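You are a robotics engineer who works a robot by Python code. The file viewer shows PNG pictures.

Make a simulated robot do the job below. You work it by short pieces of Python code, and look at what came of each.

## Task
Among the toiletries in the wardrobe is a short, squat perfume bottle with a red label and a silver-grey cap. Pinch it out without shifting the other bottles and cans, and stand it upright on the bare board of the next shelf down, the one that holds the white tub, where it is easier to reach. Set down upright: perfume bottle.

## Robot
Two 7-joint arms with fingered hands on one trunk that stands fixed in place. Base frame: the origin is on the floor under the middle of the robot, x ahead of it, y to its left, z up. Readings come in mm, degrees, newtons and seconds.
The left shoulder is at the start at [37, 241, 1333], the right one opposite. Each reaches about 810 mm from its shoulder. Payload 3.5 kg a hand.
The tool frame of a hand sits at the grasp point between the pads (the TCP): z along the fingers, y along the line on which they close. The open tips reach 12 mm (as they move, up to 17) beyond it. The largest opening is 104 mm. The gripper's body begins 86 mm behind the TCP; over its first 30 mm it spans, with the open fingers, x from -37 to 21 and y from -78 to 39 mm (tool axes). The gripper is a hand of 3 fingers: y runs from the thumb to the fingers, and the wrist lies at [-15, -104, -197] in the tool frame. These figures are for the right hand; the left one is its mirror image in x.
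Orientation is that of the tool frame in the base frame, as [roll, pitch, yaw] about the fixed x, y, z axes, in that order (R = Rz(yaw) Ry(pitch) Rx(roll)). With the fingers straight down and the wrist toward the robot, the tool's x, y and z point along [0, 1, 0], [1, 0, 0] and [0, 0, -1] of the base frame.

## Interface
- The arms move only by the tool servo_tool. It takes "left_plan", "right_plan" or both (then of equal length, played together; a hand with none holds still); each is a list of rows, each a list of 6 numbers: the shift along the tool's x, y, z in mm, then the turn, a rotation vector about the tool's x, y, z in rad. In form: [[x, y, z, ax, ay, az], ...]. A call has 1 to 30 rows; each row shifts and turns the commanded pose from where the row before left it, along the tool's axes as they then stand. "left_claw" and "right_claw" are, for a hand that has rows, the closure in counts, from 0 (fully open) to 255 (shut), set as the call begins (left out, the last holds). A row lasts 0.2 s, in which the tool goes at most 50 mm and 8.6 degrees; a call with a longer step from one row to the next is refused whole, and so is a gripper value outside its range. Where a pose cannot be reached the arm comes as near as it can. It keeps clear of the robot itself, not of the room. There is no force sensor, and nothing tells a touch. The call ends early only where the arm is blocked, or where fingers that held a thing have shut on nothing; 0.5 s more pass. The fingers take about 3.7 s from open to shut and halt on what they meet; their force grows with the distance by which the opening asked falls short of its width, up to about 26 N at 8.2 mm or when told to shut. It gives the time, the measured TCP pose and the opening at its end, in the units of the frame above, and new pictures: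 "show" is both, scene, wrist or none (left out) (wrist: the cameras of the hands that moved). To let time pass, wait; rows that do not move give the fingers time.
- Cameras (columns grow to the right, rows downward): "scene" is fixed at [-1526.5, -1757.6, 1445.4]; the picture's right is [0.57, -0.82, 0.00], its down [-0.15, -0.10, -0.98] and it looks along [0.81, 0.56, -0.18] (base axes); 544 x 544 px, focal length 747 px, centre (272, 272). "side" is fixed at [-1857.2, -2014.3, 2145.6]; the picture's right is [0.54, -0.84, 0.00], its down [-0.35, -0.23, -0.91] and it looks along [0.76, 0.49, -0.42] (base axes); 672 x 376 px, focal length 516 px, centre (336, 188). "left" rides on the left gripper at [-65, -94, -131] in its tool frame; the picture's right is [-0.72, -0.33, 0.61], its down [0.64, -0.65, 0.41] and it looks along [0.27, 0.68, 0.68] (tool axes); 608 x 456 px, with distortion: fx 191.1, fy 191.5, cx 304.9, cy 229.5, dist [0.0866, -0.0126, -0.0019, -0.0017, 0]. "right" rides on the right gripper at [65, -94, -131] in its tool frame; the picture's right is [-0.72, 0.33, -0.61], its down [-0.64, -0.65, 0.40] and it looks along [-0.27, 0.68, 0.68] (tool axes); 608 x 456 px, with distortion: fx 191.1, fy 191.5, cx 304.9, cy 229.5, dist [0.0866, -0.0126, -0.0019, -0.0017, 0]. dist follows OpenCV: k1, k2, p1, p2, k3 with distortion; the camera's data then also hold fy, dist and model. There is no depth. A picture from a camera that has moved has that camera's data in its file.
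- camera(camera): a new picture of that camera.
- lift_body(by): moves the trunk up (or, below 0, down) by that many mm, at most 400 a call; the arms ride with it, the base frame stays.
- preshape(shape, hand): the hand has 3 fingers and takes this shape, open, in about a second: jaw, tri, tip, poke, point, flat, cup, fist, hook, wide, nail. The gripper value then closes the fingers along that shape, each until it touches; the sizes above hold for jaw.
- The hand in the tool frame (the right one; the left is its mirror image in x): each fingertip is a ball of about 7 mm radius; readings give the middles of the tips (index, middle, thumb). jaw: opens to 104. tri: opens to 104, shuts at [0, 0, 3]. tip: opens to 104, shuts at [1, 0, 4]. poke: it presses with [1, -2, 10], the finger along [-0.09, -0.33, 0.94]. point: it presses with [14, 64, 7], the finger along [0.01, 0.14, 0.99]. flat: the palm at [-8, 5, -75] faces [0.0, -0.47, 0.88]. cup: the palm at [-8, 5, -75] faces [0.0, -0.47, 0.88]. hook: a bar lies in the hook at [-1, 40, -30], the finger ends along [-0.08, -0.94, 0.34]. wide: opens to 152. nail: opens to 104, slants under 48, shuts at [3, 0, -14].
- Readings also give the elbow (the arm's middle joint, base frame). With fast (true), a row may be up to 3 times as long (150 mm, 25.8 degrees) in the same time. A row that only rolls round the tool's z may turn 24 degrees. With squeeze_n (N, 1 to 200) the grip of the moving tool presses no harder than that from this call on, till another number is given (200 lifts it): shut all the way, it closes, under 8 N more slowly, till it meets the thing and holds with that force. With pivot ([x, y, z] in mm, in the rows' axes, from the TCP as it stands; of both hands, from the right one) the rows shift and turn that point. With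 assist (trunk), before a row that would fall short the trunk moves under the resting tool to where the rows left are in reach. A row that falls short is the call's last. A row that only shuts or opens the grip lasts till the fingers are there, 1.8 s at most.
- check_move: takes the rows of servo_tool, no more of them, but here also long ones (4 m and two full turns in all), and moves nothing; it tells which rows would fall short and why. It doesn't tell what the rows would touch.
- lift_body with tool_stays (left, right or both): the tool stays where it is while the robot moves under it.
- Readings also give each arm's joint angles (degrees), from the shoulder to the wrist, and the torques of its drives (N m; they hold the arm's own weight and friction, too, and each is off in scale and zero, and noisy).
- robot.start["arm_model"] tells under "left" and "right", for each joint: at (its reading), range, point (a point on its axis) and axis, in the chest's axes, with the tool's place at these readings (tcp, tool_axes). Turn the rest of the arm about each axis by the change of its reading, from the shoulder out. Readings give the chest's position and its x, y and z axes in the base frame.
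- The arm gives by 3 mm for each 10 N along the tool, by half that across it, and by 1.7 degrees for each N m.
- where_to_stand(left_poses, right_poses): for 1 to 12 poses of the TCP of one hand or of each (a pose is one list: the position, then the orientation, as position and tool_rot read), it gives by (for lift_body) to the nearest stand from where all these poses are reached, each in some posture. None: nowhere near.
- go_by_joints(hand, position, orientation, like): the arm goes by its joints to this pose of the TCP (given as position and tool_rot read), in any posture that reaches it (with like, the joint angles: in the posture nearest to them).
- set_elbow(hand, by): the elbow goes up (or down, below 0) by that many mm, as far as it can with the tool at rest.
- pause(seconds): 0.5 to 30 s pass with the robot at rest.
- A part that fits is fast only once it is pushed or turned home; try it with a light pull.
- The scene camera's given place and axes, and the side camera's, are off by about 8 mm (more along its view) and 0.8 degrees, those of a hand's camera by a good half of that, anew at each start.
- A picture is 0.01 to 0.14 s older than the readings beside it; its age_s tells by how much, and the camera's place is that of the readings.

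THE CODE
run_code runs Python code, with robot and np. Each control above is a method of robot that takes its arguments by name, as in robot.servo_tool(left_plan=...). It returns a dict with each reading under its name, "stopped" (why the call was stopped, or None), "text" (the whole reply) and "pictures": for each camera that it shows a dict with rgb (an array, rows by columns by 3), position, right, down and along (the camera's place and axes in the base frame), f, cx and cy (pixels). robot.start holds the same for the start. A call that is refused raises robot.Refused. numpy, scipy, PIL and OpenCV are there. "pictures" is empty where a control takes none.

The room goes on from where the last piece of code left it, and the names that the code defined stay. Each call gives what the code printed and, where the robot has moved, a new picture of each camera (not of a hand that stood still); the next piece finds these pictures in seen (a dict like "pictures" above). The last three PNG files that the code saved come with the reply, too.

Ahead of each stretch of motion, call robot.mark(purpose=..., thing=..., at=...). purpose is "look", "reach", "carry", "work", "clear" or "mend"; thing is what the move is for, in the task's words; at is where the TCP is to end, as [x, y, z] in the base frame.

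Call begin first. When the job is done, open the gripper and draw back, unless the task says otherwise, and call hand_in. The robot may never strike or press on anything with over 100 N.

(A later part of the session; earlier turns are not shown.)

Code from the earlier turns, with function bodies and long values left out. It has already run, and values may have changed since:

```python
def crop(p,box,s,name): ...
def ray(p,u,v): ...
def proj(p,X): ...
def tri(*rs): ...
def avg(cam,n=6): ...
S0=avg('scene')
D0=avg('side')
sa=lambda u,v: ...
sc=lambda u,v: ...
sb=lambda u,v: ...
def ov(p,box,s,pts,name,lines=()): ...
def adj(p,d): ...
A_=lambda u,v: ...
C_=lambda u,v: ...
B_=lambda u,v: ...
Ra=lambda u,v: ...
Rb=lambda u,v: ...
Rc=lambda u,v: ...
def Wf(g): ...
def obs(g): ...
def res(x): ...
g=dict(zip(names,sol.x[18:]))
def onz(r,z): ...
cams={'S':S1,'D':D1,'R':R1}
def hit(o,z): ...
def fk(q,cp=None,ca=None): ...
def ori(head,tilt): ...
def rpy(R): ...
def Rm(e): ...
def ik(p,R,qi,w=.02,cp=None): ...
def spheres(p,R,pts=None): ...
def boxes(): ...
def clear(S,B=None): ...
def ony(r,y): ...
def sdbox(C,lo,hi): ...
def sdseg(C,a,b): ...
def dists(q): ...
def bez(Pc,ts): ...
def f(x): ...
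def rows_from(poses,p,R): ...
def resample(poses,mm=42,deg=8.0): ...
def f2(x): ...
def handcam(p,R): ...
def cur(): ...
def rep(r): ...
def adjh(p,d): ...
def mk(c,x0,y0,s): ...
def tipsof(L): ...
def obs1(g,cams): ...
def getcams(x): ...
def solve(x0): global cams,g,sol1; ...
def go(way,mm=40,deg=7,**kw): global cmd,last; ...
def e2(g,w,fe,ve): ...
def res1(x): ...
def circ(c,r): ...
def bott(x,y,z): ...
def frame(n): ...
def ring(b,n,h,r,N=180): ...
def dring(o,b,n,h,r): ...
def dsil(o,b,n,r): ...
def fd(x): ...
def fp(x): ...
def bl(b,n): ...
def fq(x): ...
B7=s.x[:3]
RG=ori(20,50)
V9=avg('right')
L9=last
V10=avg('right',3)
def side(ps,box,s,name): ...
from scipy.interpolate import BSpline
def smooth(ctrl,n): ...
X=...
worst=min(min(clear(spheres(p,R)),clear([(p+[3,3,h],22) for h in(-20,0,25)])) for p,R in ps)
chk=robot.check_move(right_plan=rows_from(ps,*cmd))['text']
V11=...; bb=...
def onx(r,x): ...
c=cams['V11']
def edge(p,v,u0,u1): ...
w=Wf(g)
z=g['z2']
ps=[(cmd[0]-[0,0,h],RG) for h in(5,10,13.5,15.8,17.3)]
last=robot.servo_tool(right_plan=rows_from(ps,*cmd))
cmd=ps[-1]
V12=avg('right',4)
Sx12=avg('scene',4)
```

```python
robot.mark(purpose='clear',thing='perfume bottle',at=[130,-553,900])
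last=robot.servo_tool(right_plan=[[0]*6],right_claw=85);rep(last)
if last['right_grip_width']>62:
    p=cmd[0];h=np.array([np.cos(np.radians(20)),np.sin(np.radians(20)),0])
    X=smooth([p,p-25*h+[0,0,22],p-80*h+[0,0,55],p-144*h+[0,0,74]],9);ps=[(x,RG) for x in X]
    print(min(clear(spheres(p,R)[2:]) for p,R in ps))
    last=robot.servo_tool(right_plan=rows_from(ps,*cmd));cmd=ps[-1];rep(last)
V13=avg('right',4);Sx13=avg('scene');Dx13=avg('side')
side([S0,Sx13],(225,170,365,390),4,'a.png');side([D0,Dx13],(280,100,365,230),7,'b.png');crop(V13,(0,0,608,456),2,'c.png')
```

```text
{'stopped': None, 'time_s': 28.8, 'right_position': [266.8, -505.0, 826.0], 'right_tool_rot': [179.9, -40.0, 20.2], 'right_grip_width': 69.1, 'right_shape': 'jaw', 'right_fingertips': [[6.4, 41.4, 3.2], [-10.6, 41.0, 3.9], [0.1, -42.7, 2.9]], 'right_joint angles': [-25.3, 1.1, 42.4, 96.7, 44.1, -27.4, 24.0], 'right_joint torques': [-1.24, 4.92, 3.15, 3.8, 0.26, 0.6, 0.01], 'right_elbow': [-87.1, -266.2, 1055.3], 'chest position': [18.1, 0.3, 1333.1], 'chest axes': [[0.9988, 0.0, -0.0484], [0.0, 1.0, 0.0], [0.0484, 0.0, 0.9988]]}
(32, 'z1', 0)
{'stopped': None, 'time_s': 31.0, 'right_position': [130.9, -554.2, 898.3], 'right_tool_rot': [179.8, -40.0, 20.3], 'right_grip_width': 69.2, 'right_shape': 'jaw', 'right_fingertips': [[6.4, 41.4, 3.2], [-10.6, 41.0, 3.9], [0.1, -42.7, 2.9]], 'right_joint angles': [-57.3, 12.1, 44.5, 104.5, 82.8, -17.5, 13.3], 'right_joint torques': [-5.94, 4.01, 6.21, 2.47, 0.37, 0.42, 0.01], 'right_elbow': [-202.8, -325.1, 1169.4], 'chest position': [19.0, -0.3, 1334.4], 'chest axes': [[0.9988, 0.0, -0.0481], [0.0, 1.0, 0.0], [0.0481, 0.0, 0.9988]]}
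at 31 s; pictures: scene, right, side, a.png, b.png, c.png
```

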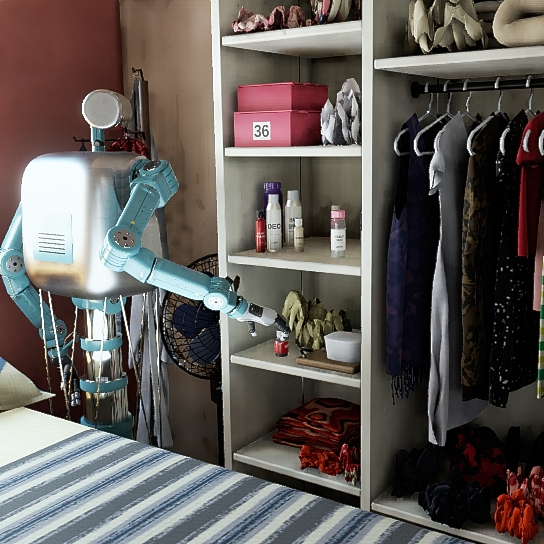

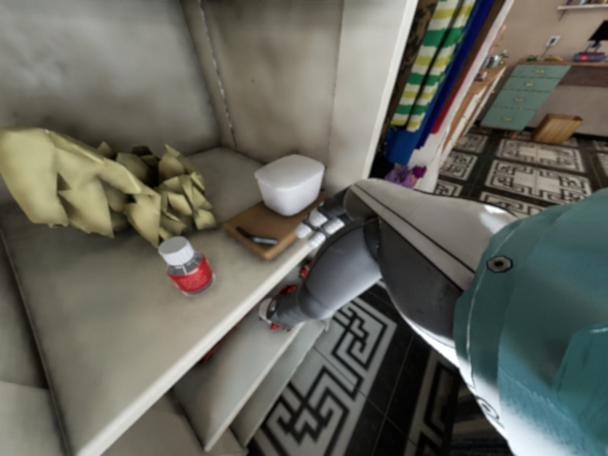

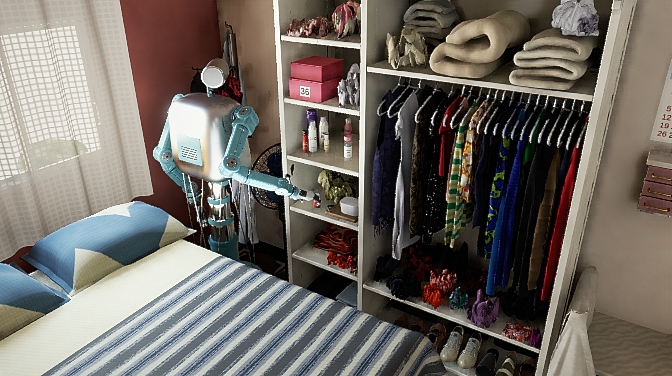

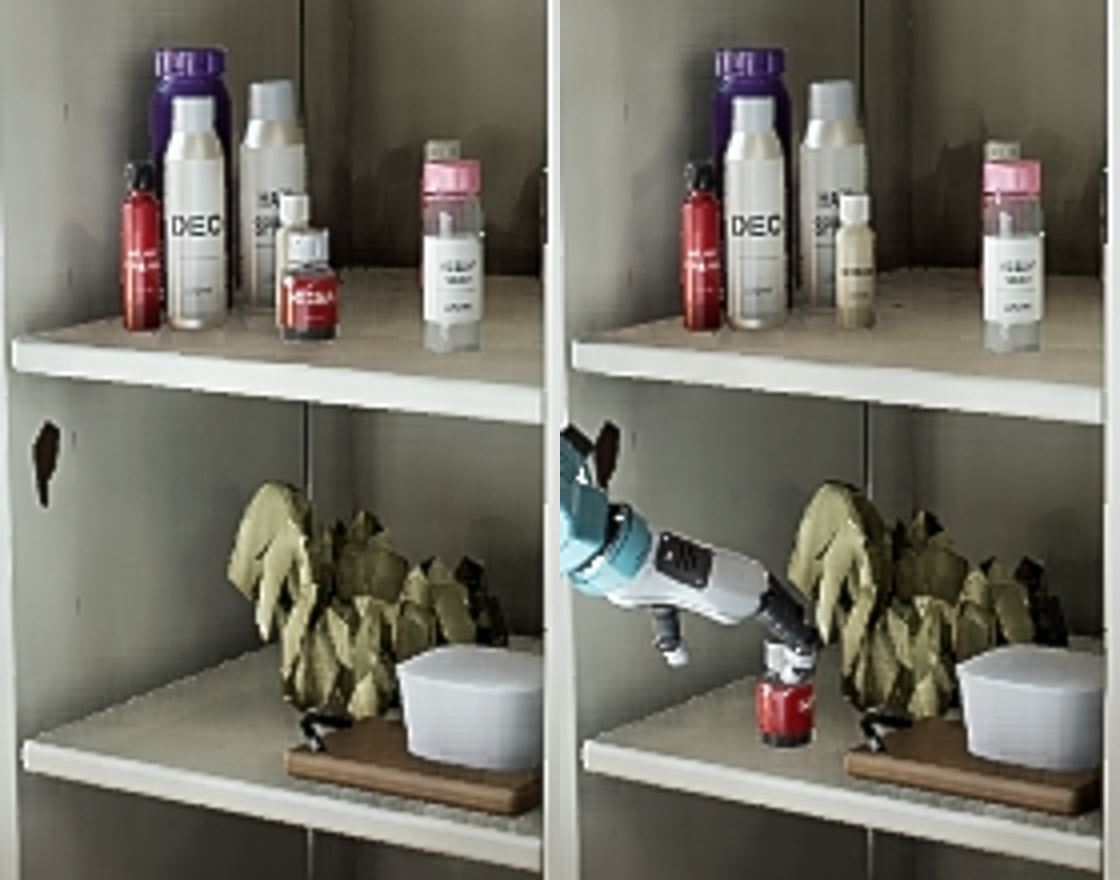

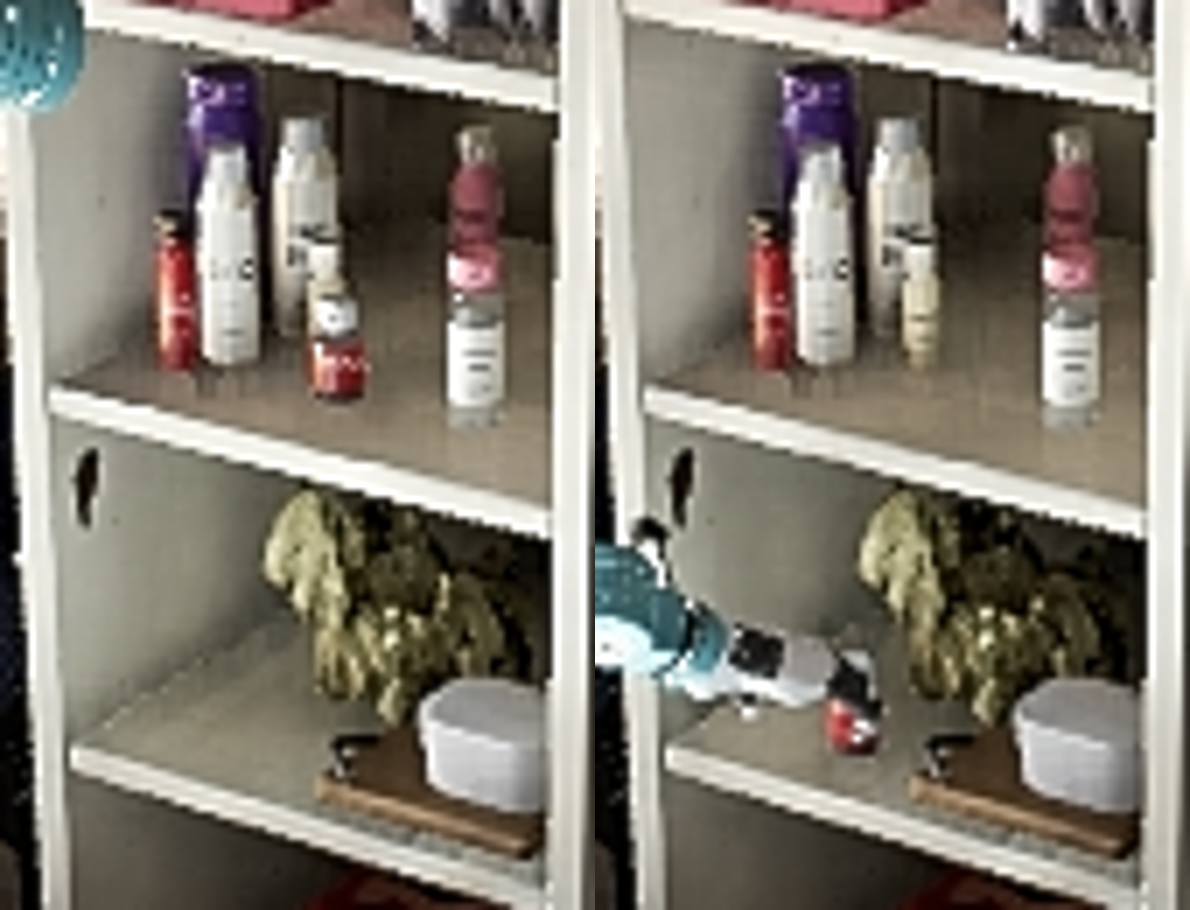

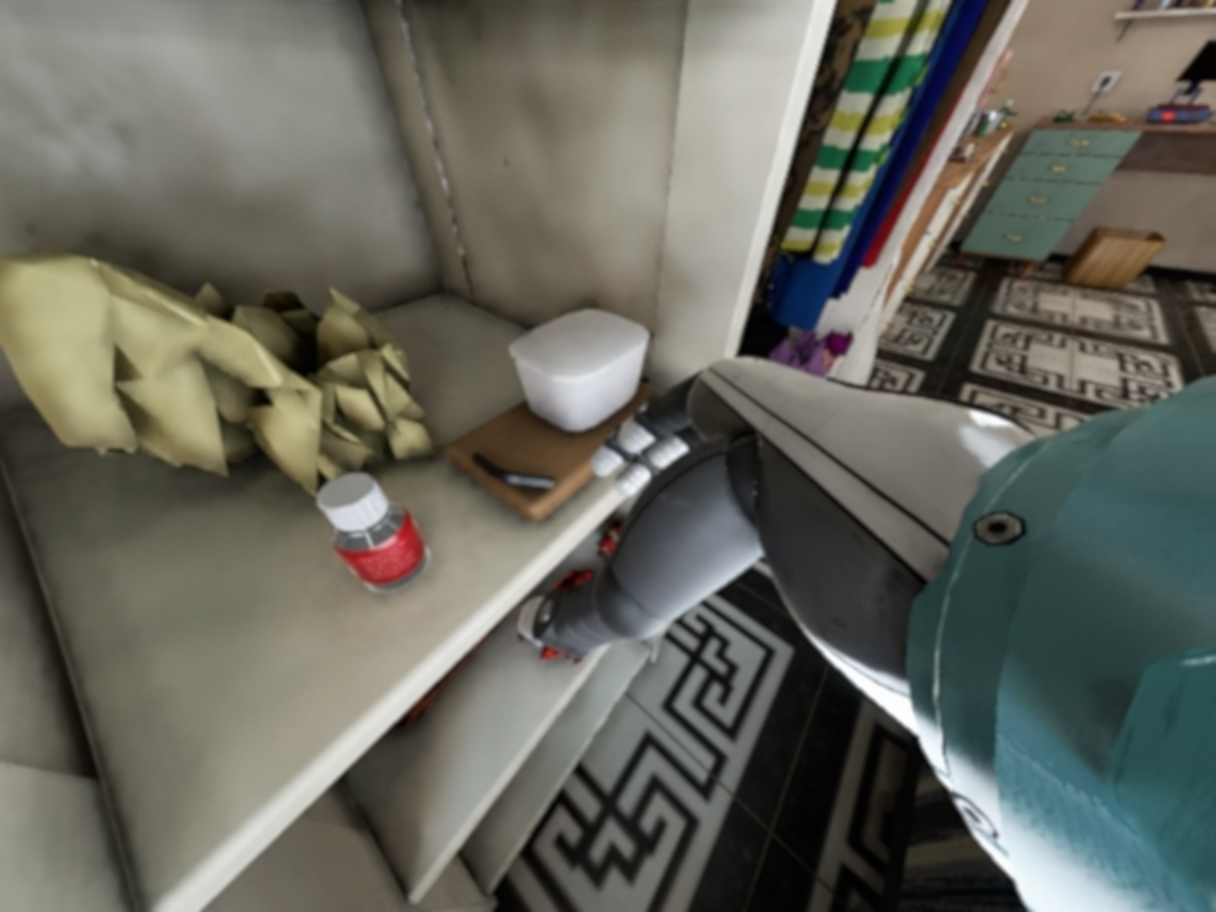

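Request:
hand_in()

```text
Handed in.
```

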